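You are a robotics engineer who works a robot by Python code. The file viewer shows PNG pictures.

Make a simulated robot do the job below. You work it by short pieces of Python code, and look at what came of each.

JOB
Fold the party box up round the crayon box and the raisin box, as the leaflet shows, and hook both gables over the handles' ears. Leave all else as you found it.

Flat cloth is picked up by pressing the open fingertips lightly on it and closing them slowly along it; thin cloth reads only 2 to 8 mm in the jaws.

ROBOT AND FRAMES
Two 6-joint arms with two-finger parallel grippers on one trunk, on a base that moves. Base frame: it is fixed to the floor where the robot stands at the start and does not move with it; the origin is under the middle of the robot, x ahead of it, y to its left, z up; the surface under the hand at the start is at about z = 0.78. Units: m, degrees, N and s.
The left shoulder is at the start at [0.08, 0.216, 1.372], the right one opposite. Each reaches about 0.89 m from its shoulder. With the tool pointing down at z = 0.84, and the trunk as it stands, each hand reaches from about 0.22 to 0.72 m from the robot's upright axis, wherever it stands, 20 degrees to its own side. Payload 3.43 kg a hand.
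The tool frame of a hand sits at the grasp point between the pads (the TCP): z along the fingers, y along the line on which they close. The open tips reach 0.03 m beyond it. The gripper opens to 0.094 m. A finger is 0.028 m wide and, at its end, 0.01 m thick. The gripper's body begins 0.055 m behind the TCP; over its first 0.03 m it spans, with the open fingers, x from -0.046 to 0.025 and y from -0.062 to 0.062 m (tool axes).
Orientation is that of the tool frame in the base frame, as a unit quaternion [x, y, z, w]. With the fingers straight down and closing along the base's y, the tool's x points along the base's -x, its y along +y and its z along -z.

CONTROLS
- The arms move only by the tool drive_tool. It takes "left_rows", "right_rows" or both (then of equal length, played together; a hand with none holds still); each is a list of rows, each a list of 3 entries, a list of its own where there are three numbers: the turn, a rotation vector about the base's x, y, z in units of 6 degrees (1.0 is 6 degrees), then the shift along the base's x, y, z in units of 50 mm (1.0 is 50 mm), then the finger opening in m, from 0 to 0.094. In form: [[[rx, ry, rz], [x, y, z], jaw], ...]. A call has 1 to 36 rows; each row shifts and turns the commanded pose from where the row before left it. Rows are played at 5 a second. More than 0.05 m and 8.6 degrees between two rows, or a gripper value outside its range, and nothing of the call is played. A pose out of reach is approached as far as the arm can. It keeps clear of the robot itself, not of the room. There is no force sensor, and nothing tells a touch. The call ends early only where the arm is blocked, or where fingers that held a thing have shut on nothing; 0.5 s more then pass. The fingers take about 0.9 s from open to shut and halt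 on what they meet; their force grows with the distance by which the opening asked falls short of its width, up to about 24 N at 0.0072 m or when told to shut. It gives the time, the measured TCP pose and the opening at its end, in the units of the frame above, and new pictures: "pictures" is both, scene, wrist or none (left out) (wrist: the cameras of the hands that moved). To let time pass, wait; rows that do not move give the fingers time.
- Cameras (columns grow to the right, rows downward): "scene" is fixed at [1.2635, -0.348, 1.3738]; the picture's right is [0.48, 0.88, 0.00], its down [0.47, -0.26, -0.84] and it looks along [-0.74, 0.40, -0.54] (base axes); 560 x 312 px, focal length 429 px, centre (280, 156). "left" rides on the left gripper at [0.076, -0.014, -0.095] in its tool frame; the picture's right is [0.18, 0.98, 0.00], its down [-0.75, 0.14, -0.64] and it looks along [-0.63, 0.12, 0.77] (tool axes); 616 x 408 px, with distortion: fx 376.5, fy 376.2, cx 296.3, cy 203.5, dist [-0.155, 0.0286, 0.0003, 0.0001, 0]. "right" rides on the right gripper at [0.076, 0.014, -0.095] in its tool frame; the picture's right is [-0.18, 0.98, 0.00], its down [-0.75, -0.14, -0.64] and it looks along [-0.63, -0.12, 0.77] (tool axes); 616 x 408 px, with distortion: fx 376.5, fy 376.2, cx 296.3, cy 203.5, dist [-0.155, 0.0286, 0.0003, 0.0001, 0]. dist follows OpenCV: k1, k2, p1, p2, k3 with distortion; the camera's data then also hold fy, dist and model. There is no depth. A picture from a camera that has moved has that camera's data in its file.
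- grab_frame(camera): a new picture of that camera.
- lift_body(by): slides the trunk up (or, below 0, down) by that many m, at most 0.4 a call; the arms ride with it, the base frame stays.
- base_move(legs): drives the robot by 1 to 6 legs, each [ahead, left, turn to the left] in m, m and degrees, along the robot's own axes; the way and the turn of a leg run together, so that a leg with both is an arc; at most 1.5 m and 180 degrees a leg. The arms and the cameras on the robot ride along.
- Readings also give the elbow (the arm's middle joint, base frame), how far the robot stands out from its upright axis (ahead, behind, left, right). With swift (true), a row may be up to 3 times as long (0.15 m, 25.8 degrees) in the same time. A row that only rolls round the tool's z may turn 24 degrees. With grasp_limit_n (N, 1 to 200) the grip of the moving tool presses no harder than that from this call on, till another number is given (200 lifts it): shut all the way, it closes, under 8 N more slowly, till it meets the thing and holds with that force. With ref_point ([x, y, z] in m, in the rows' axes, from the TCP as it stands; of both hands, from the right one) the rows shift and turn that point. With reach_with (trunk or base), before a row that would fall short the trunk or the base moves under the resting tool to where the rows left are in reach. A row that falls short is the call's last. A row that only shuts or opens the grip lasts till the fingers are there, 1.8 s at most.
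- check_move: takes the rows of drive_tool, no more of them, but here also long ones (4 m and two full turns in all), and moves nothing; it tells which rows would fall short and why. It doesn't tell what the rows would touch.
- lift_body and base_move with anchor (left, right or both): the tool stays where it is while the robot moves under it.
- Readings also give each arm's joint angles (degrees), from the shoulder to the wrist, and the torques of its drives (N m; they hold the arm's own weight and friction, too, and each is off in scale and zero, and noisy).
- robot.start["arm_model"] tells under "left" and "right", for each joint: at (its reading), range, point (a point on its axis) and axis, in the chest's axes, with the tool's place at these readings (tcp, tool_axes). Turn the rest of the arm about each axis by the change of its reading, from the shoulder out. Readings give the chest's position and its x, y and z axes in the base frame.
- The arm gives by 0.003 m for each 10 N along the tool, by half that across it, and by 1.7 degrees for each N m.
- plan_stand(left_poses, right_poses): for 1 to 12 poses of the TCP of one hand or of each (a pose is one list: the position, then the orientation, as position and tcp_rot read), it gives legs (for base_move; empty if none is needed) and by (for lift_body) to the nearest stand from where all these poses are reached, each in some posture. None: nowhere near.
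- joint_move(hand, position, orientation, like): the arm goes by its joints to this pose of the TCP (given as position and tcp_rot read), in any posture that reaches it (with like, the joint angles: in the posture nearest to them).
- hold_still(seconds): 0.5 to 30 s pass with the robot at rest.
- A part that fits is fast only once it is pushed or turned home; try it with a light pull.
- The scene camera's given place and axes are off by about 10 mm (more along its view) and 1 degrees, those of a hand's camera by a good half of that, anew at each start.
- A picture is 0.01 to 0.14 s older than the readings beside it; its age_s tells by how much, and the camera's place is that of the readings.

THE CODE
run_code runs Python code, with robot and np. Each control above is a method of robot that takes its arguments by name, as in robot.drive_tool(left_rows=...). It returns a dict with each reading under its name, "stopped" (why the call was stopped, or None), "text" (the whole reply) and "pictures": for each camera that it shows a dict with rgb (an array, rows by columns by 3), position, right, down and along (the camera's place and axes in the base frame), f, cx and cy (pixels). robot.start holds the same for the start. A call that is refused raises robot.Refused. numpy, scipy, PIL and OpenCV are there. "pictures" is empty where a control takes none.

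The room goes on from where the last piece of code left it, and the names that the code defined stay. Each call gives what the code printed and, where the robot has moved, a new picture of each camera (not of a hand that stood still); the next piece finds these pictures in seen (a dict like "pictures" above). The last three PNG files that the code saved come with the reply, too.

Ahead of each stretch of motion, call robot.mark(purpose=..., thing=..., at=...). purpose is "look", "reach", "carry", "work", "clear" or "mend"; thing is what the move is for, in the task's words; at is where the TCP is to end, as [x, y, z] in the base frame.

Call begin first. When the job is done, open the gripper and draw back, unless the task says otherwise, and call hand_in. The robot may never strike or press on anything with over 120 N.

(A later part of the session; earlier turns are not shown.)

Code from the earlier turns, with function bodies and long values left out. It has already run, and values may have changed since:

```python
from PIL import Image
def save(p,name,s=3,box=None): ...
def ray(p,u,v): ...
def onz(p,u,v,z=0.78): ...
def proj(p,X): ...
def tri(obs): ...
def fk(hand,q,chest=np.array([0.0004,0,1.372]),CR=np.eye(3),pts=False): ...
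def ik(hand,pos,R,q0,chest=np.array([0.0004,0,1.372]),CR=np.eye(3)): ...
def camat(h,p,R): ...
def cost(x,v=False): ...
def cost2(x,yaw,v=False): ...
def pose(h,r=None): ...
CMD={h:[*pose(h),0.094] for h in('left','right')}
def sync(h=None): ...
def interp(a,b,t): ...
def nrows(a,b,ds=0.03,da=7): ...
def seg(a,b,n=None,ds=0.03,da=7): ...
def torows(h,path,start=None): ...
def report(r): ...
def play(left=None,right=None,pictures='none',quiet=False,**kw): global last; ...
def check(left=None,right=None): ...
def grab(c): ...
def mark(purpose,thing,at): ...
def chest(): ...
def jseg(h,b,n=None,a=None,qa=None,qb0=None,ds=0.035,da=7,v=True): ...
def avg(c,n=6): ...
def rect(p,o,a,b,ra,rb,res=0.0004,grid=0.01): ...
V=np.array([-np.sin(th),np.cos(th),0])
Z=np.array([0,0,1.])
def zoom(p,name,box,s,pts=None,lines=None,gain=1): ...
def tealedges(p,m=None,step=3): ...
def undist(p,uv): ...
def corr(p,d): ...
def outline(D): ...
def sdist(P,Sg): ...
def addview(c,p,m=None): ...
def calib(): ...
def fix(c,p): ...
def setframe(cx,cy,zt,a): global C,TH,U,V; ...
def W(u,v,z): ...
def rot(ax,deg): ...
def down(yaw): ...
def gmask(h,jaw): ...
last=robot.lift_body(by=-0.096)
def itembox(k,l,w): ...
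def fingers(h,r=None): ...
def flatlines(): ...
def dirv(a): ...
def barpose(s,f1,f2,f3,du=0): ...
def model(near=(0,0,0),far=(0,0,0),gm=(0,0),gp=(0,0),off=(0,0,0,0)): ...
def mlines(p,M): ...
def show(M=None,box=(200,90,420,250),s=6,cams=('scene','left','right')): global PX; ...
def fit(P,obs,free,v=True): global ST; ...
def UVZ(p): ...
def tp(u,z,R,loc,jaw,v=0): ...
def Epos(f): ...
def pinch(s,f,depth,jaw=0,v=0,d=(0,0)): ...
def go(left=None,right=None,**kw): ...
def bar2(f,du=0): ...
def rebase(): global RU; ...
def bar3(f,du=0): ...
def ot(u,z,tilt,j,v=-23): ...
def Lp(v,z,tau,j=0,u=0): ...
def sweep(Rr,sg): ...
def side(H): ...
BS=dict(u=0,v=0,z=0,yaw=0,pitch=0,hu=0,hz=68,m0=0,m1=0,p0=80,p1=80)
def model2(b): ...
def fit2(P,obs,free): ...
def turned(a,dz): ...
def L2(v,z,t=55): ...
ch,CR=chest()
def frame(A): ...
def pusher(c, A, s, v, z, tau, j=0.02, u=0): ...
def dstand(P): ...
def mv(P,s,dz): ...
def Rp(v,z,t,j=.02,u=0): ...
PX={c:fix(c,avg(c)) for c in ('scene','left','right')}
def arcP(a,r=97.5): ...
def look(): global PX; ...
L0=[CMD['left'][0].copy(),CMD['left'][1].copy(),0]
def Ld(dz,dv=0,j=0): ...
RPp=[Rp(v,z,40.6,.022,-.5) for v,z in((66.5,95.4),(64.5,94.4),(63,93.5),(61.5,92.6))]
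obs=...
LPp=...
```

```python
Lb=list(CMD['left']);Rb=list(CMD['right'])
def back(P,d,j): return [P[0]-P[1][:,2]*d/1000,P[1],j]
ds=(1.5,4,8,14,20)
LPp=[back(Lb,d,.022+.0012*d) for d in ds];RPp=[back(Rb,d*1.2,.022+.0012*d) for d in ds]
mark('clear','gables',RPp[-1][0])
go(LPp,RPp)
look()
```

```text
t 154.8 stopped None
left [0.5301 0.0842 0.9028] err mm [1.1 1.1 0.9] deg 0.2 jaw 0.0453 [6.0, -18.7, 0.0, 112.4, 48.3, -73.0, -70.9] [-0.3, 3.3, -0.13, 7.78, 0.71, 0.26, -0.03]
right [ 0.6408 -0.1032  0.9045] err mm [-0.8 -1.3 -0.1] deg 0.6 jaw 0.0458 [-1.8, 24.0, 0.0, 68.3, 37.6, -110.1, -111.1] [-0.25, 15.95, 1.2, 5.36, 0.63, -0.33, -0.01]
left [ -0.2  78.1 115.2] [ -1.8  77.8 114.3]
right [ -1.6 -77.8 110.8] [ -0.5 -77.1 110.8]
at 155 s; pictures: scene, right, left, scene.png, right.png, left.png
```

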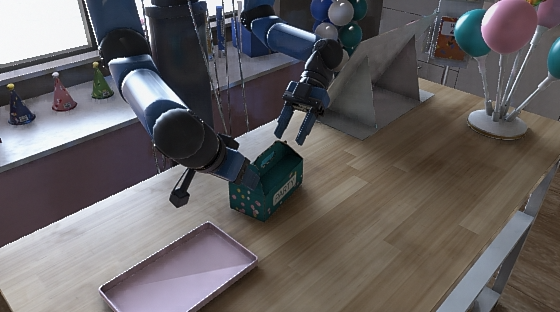

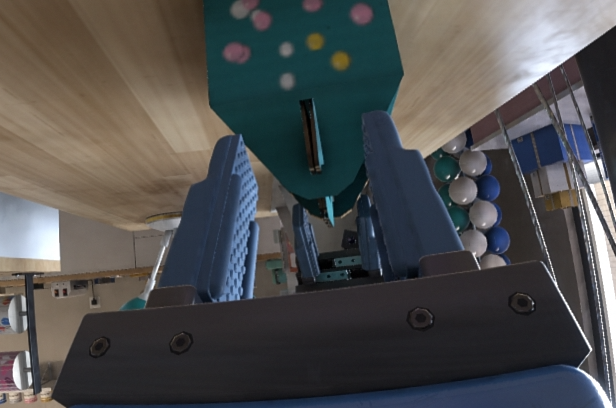

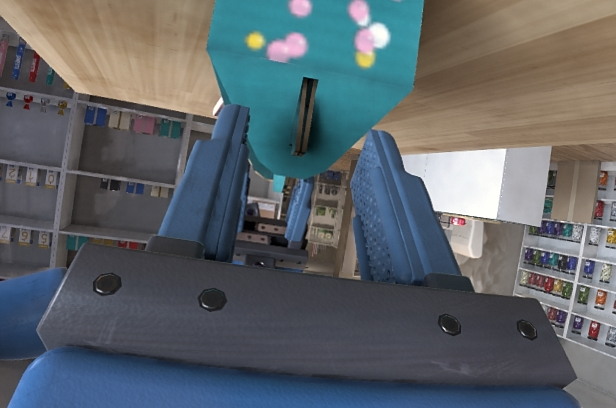

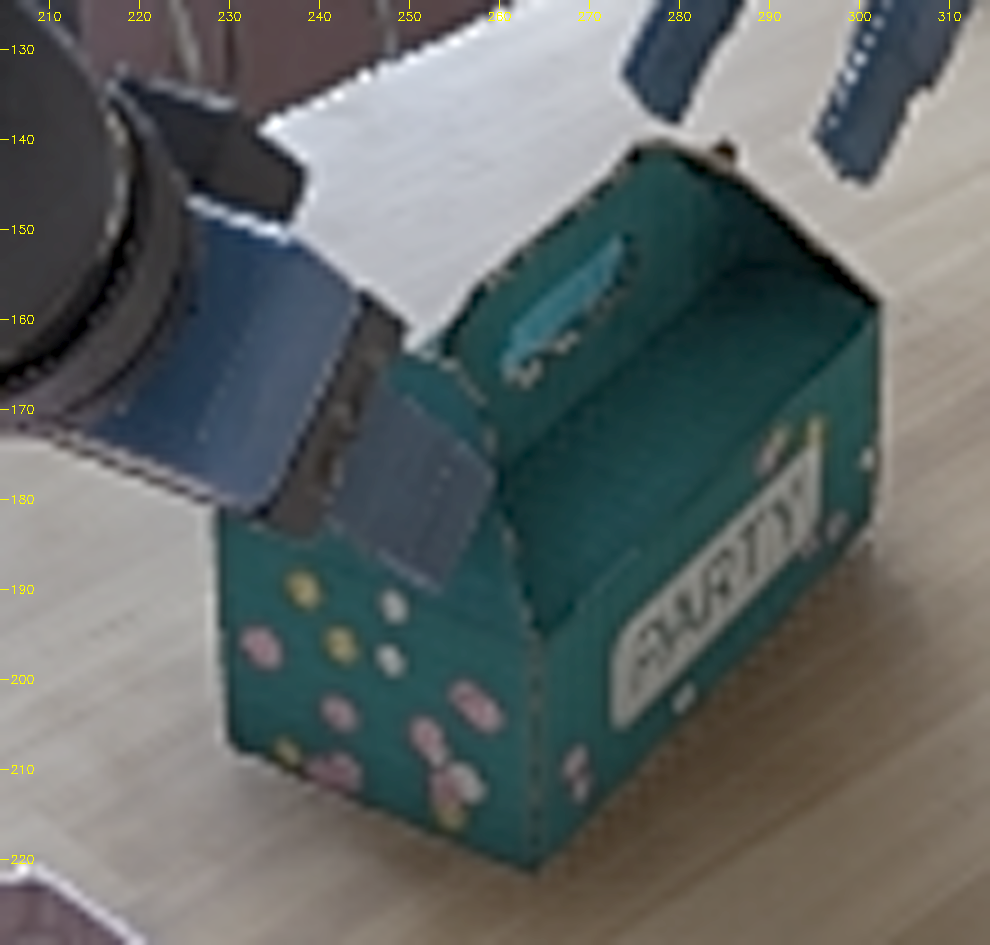

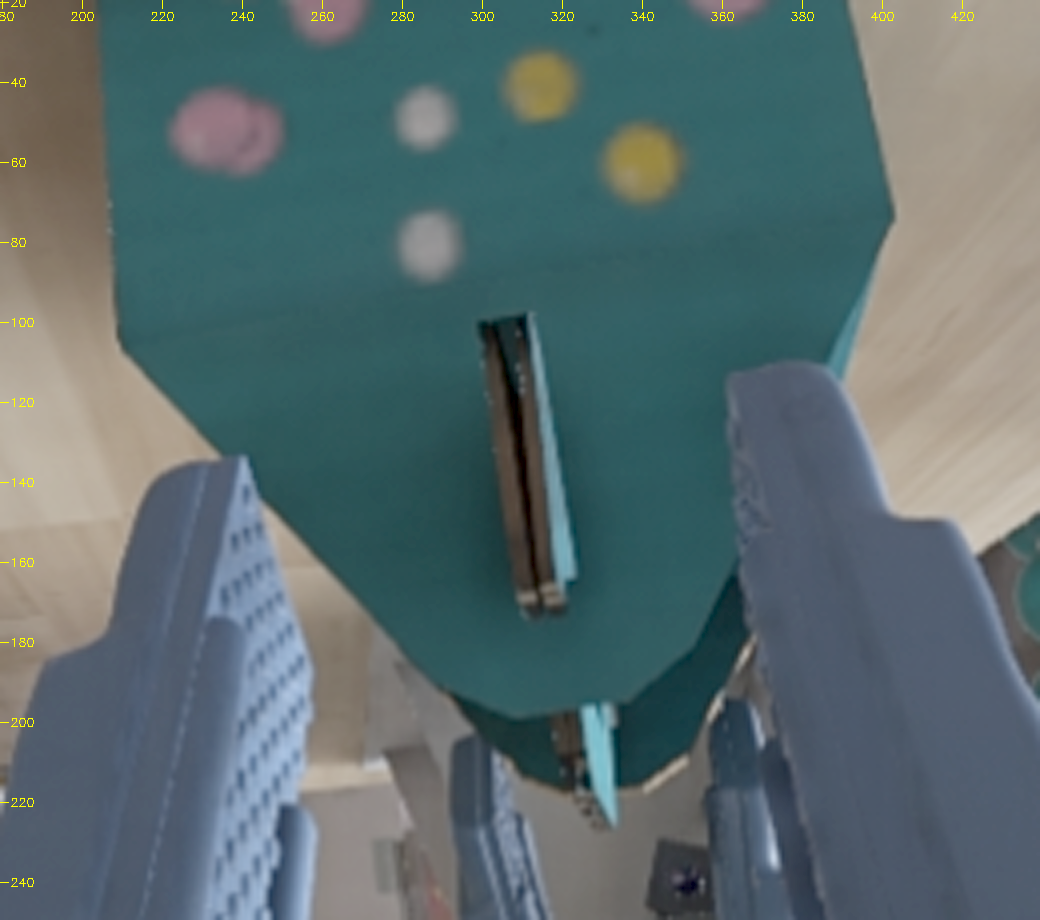

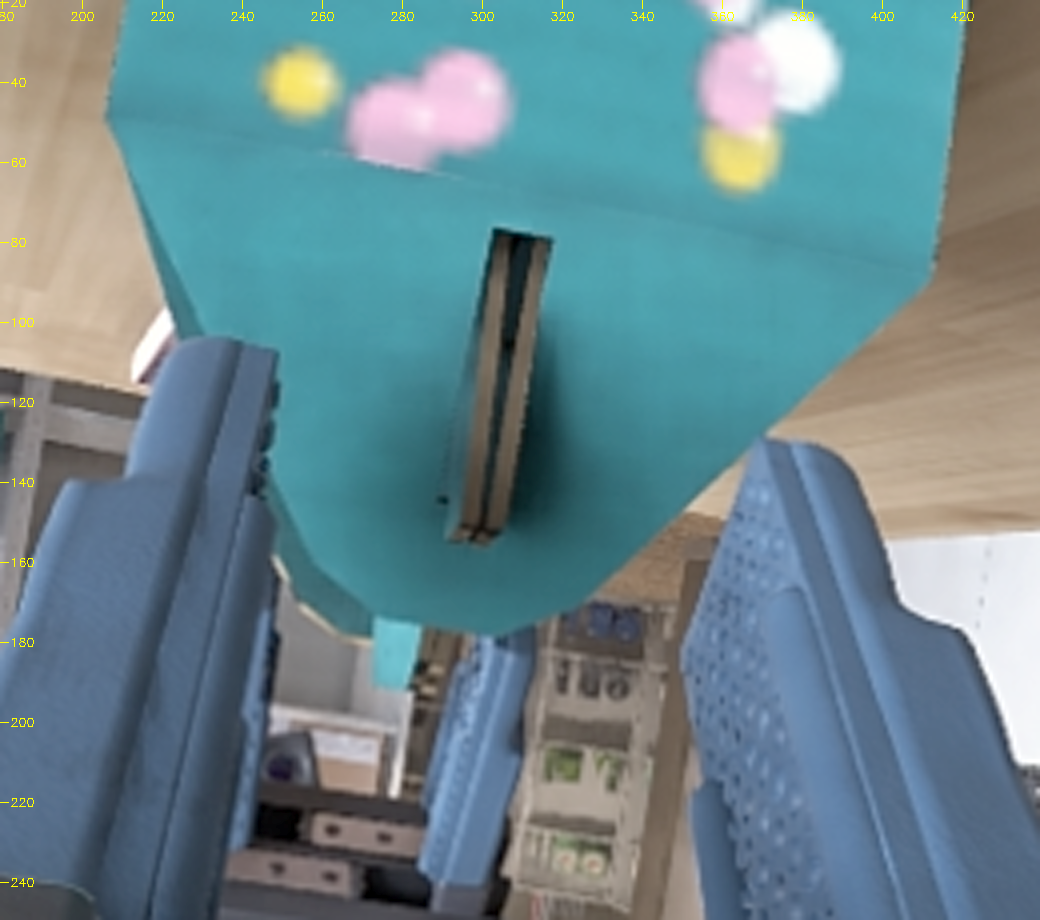

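```python
Le=[CMD['left'][0]+[-.04,0,.13],CMD['left'][1],.094]
Re=[CMD['right'][0]+[-.08,-.12,.12],Rp(0,0,18)[1],.094]
LPp=seg(CMD['left'],Le,7)
RPp=seg(CMD['right'],Re,7)
for i,p in enumerate(RPp):
    s=(i+1)/7;p[0]=CMD['right'][0]+np.array([-.08*s*s,-.12*s,.12*s*(1.5-.5*s)])
for i,p in enumerate(LPp):
    s=(i+1)/7;p[0]=CMD['left'][0]+np.array([-.04*s*s,0,.13*s])
ql=last['left_joint angles'];dm=[]
for a in LPp:
    ql,el=ik('left',a[0],a[1],ql,ch,CR);p,_,P=fk('left',ql,ch,CR,True);dm.append(round(dstand(np.vstack([P,p])),3))
print(dm,P.round(3))
assert min(dm)>.08
mark('clear','party box',Re[0])
go(LPp,RPp)
PX={c:fix(c,avg(c)) for c in ('scene',)}
zoom(PX['scene'],'scene.png',(205,125,315,230),9,gain=1.5)
Image.fromarray(np.vstack([robot.start['pictures']['scene']['rgb'],PX['scene']['rgb']])).resize((1120,1248),Image.BICUBIC).save('cmp.png')
```

```text
[np.float64(0.091), np.float64(0.095), np.float64(0.101), np.float64(0.111), np.float64(0.123), np.float64(0.137), np.float64(0.152)] [[0.209 0.197 1.502]
 [0.209 0.197 1.4  ]
 [0.168 0.192 1.299]
 [0.107 0.184 1.05 ]
 [0.214 0.197 1.062]
 [0.406 0.222 1.158]
 [0.434 0.174 1.115]]
Traceback (most recent call last):
  File "code86", line 16, in <module>
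    go(LPp,RPp)
    ~~^^^^^^^^^
  File "code32", line 7, in go
    if 'every row' not in tx or 'short' in tx: raise RuntimeError(tx)
                                               ^^^^^^^^^^^^^^^^^^^^^^
RuntimeError: right hand would fall short: row 2, 3, 4, 5, 6, 7 (row 2: joint 5 at its end (1 is at the shoulder); short by 0.025 m and 3.0 degrees; no clear posture reaches the last pose from here; it does with the base 0.0 m ahead and -0.45 to the left; it does with the tool turned by [14.0, -25.0, -9.0] degrees about the base axes; with reach_with the robot looks for a place from which the rows are in reach)
at 155 s; pictures: scene
```

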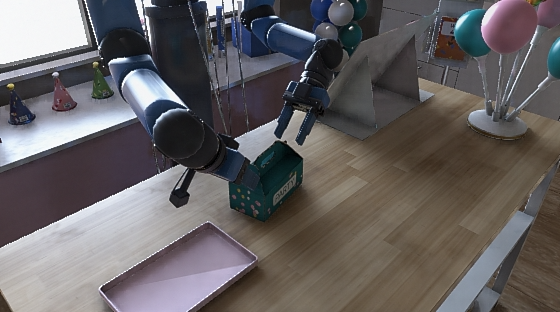

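```python
Re=[CMD['right'][0]+[-.02,-.12,.11],Rp(0,0,-4)[1],.094]
RPp=jseg('right',Re,7)
print([UVZ(p[0]+p[1]@[-.0135,0,.03]).round(0) for p in RPp])
mark('clear','party box',Re[0])
go(LPp,RPp)
PX={c:fix(c,avg(c)) for c in ('scene',)}
zoom(PX['scene'],'scene.png',(205,125,315,230),9,gain=1.5)
Image.fromarray(np.vstack([robot.start['pictures']['scene']['rgb'],PX['scene']['rgb']])).resize((1120,1248),Image.BICUBIC).save('cmp.png')
```

```text
right q [  -4.   10.    0.  114.   -4. -115. -120.] ikerr 0.1571
Traceback (most recent call last):
  File "code87", line 3, in <module>
    RPp=jseg('right',Re,7)
  File "code7", line 8, in jseg
    assert e<1e-3
           ^^^^^^
AssertionError
at 155 s; pictures: none, as the robot has not moved
```

```python
qe=np.array([-4,20,0,92,10,-103,-116.])
p,R=fk('right',qe,ch,CR);print(p,R[:,2])
Re=[p,R,.094]
RPp=jseg('right',Re,7,qb0=qe)
print([UVZ(p[0]+p[1]@[-.0135,0,.03]).round(0) for p in RPp])
print(check(LPp,RPp))
```

```text
[ 0.7036 -0.165   0.9571] [ 0.1395  0.1791 -0.9739]
right q [  -4.   20.    0.   92.   10. -103. -116.] ikerr 0.0
[array([  4., -90., 111.]), array([   8., -103.,  112.]), array([  13., -117.,  116.]), array([  17., -132.,  121.]), array([  20., -147.,  129.]), array([  24., -162.,  138.]), array([  26., -177.,  149.])]
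every row is in reach
at 155 s; pictures: scene
```

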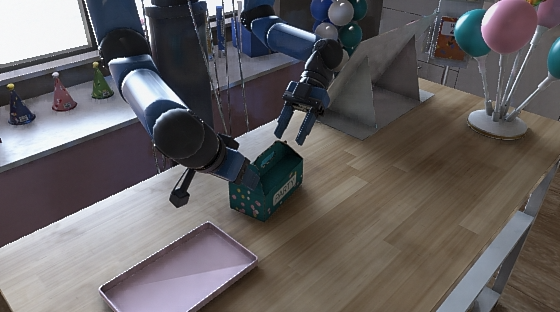

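```python
qe=np.array([-13,15,0,98,10,-103,-116.])
p,R=fk('right',qe,ch,CR);Re=[p,R,.094]
RPp=jseg('right',Re,7,qb0=qe)
T=np.array([UVZ(p[0]+p[1]@[-.0135,0,.03]).round(0) for p in RPp]);print(T)
assert T[0,1]<-85 and T[:,2].min()>108
mark('clear','party box',Re[0])
go(LPp,RPp)
PX={c:fix(c,avg(c)) for c in ('scene',)}
zoom(PX['scene'],'scene.png',(205,125,315,230),9,gain=1.5)
Image.fromarray(np.vstack([robot.start['pictures']['scene']['rgb'],PX['scene']['rgb']])).resize((1120,1248),Image.BICUBIC).save('cmp.png')
```

```text
right q [ -13.   15.    0.   98.   10. -103. -116.] ikerr 0.0
[[  3. -78. 109.]
 [  6. -80. 109.]
 [ 10. -82. 112.]
 [ 14. -85. 116.]
 [ 17. -88. 123.]
 [ 20. -91. 131.]
 [ 23. -94. 142.]]
Traceback (most recent call last):
  File "code89", line 6, in <module>
    assert T[0,1]<-85 and T[:,2].min()>108
           ^^^^^^^^^^^^^^^^^^^^^^^^^^^^^^^
AssertionError
at 155 s; pictures: none, as the robot has not moved
```

```python
qe=np.array([3,15,0,98,10,-103,-116.])
p,R=fk('right',qe,ch,CR);Re=[p,R,.094]
RPp=jseg('right',Re,7,qb0=qe)
T=np.array([UVZ(p[0]+p[1]@[-.0135,0,.03]).round(0) for p in RPp]);print(T)
assert T[0,1]<-85 and T[:,2].min()>105
mark('clear','party box',Re[0])
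go(LPp,RPp)
PX={c:fix(c,avg(c)) for c in ('scene',)}
zoom(PX['scene'],'scene.png',(205,125,315,230),9,gain=1.5)
Image.fromarray(np.vstack([robot.start['pictures']['scene']['rgb'],PX['scene']['rgb']])).resize((1120,1248),Image.BICUBIC).save('cmp.png')
```

```text
right q [   3.   15.    0.   98.   10. -103. -116.] ikerr 0.0
[[  -1.  -96.  109.]
 [  -2. -115.  109.]
 [  -3. -135.  112.]
 [  -6. -156.  116.]
 [ -10. -176.  123.]
 [ -15. -197.  131.]
 [ -22. -217.  142.]]
t 157.2 stopped None
left [0.4898 0.0843 1.0333] err mm [0.8 1.2 1.4] deg 0.4 jaw 0.0936 [7.1, -22.1, 0.0, 138.8, 45.9, -89.7, -54.8] [0.12, 1.33, -0.55, 7.13, 0.6, 0.55, -0.03]
right [ 0.681  -0.2236  0.9508] err mm [-0.2  0.8  0.4] deg 0.7 jaw 0.094 [3.1, 14.9, 0.0, 98.1, 10.4, -102.9, -115.6] [-0.29, 13.74, 1.27, 5.91, 0.09, 0.25, 0.05]
at 157 s; pictures: scene, right, left, scene.png, cmp.png
```

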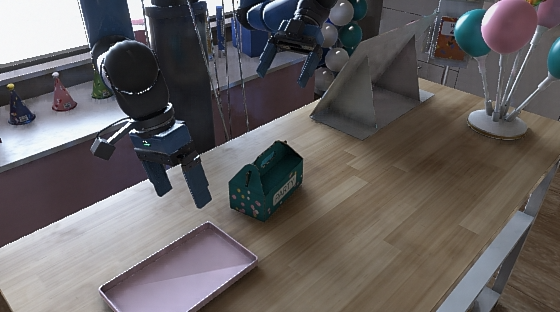

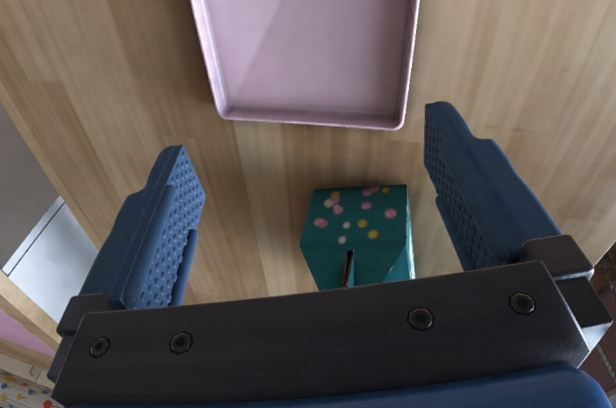

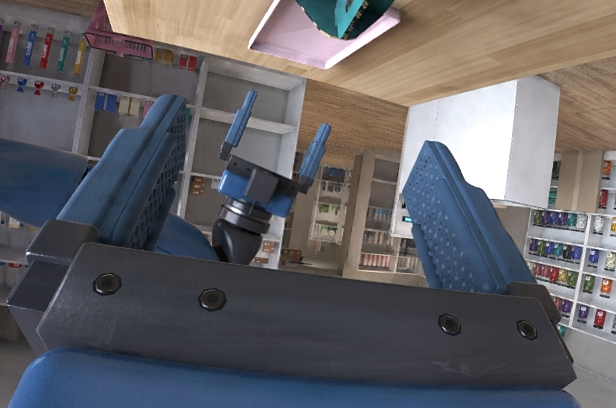

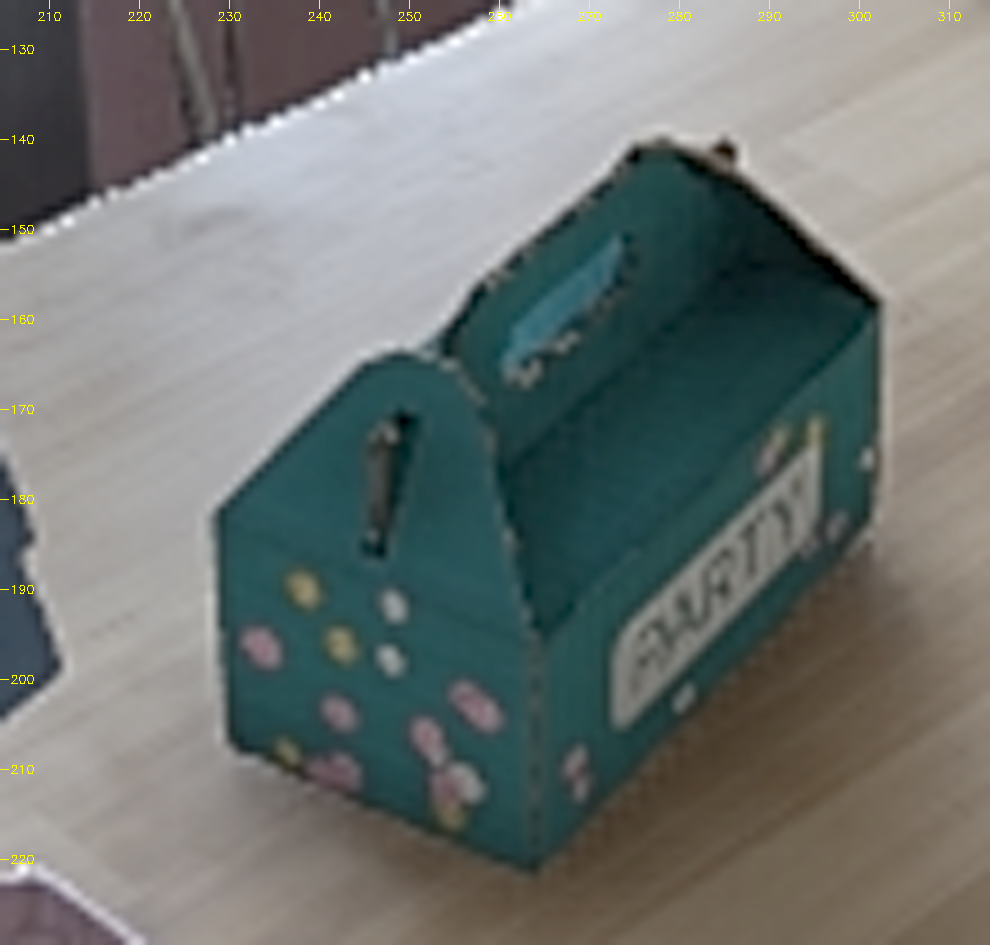

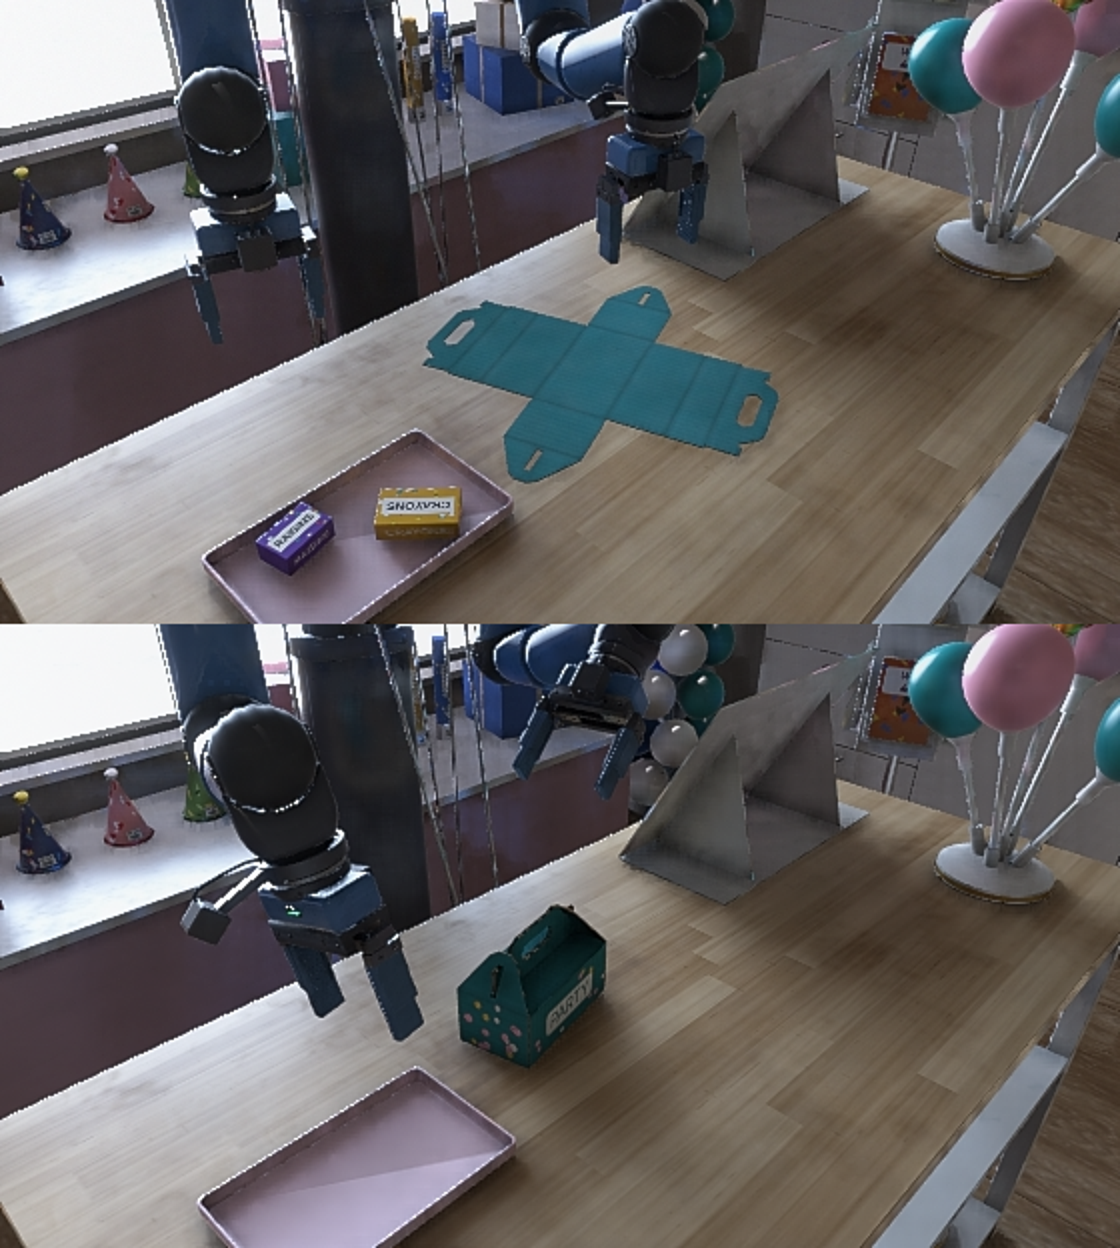

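```python
a=PX['scene']['rgb'][130:230,220:310].astype(float)
robot.hold_still(seconds=3)
p=avg('scene');print(np.abs(p['rgb'][130:230,220:310]-a).mean())
zoom(p,'scene.png',(205,125,315,230),7,gain=1.5)
```

```text
0.45214814814814813
at 160 s; pictures: scene, scene.png
```

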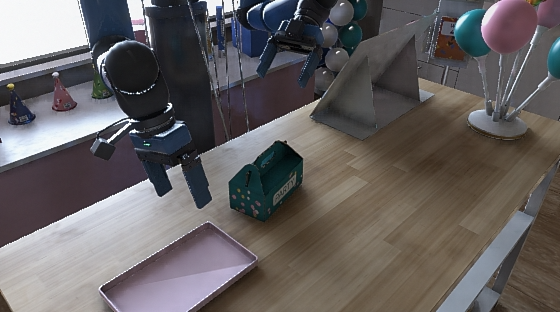

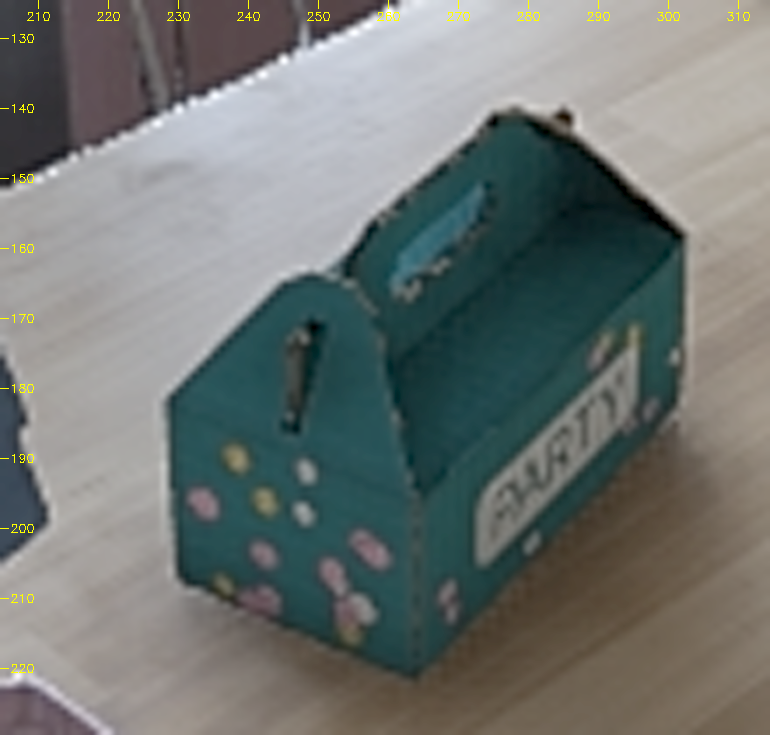

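Request:
hand_in()

```text
Handed in.
```

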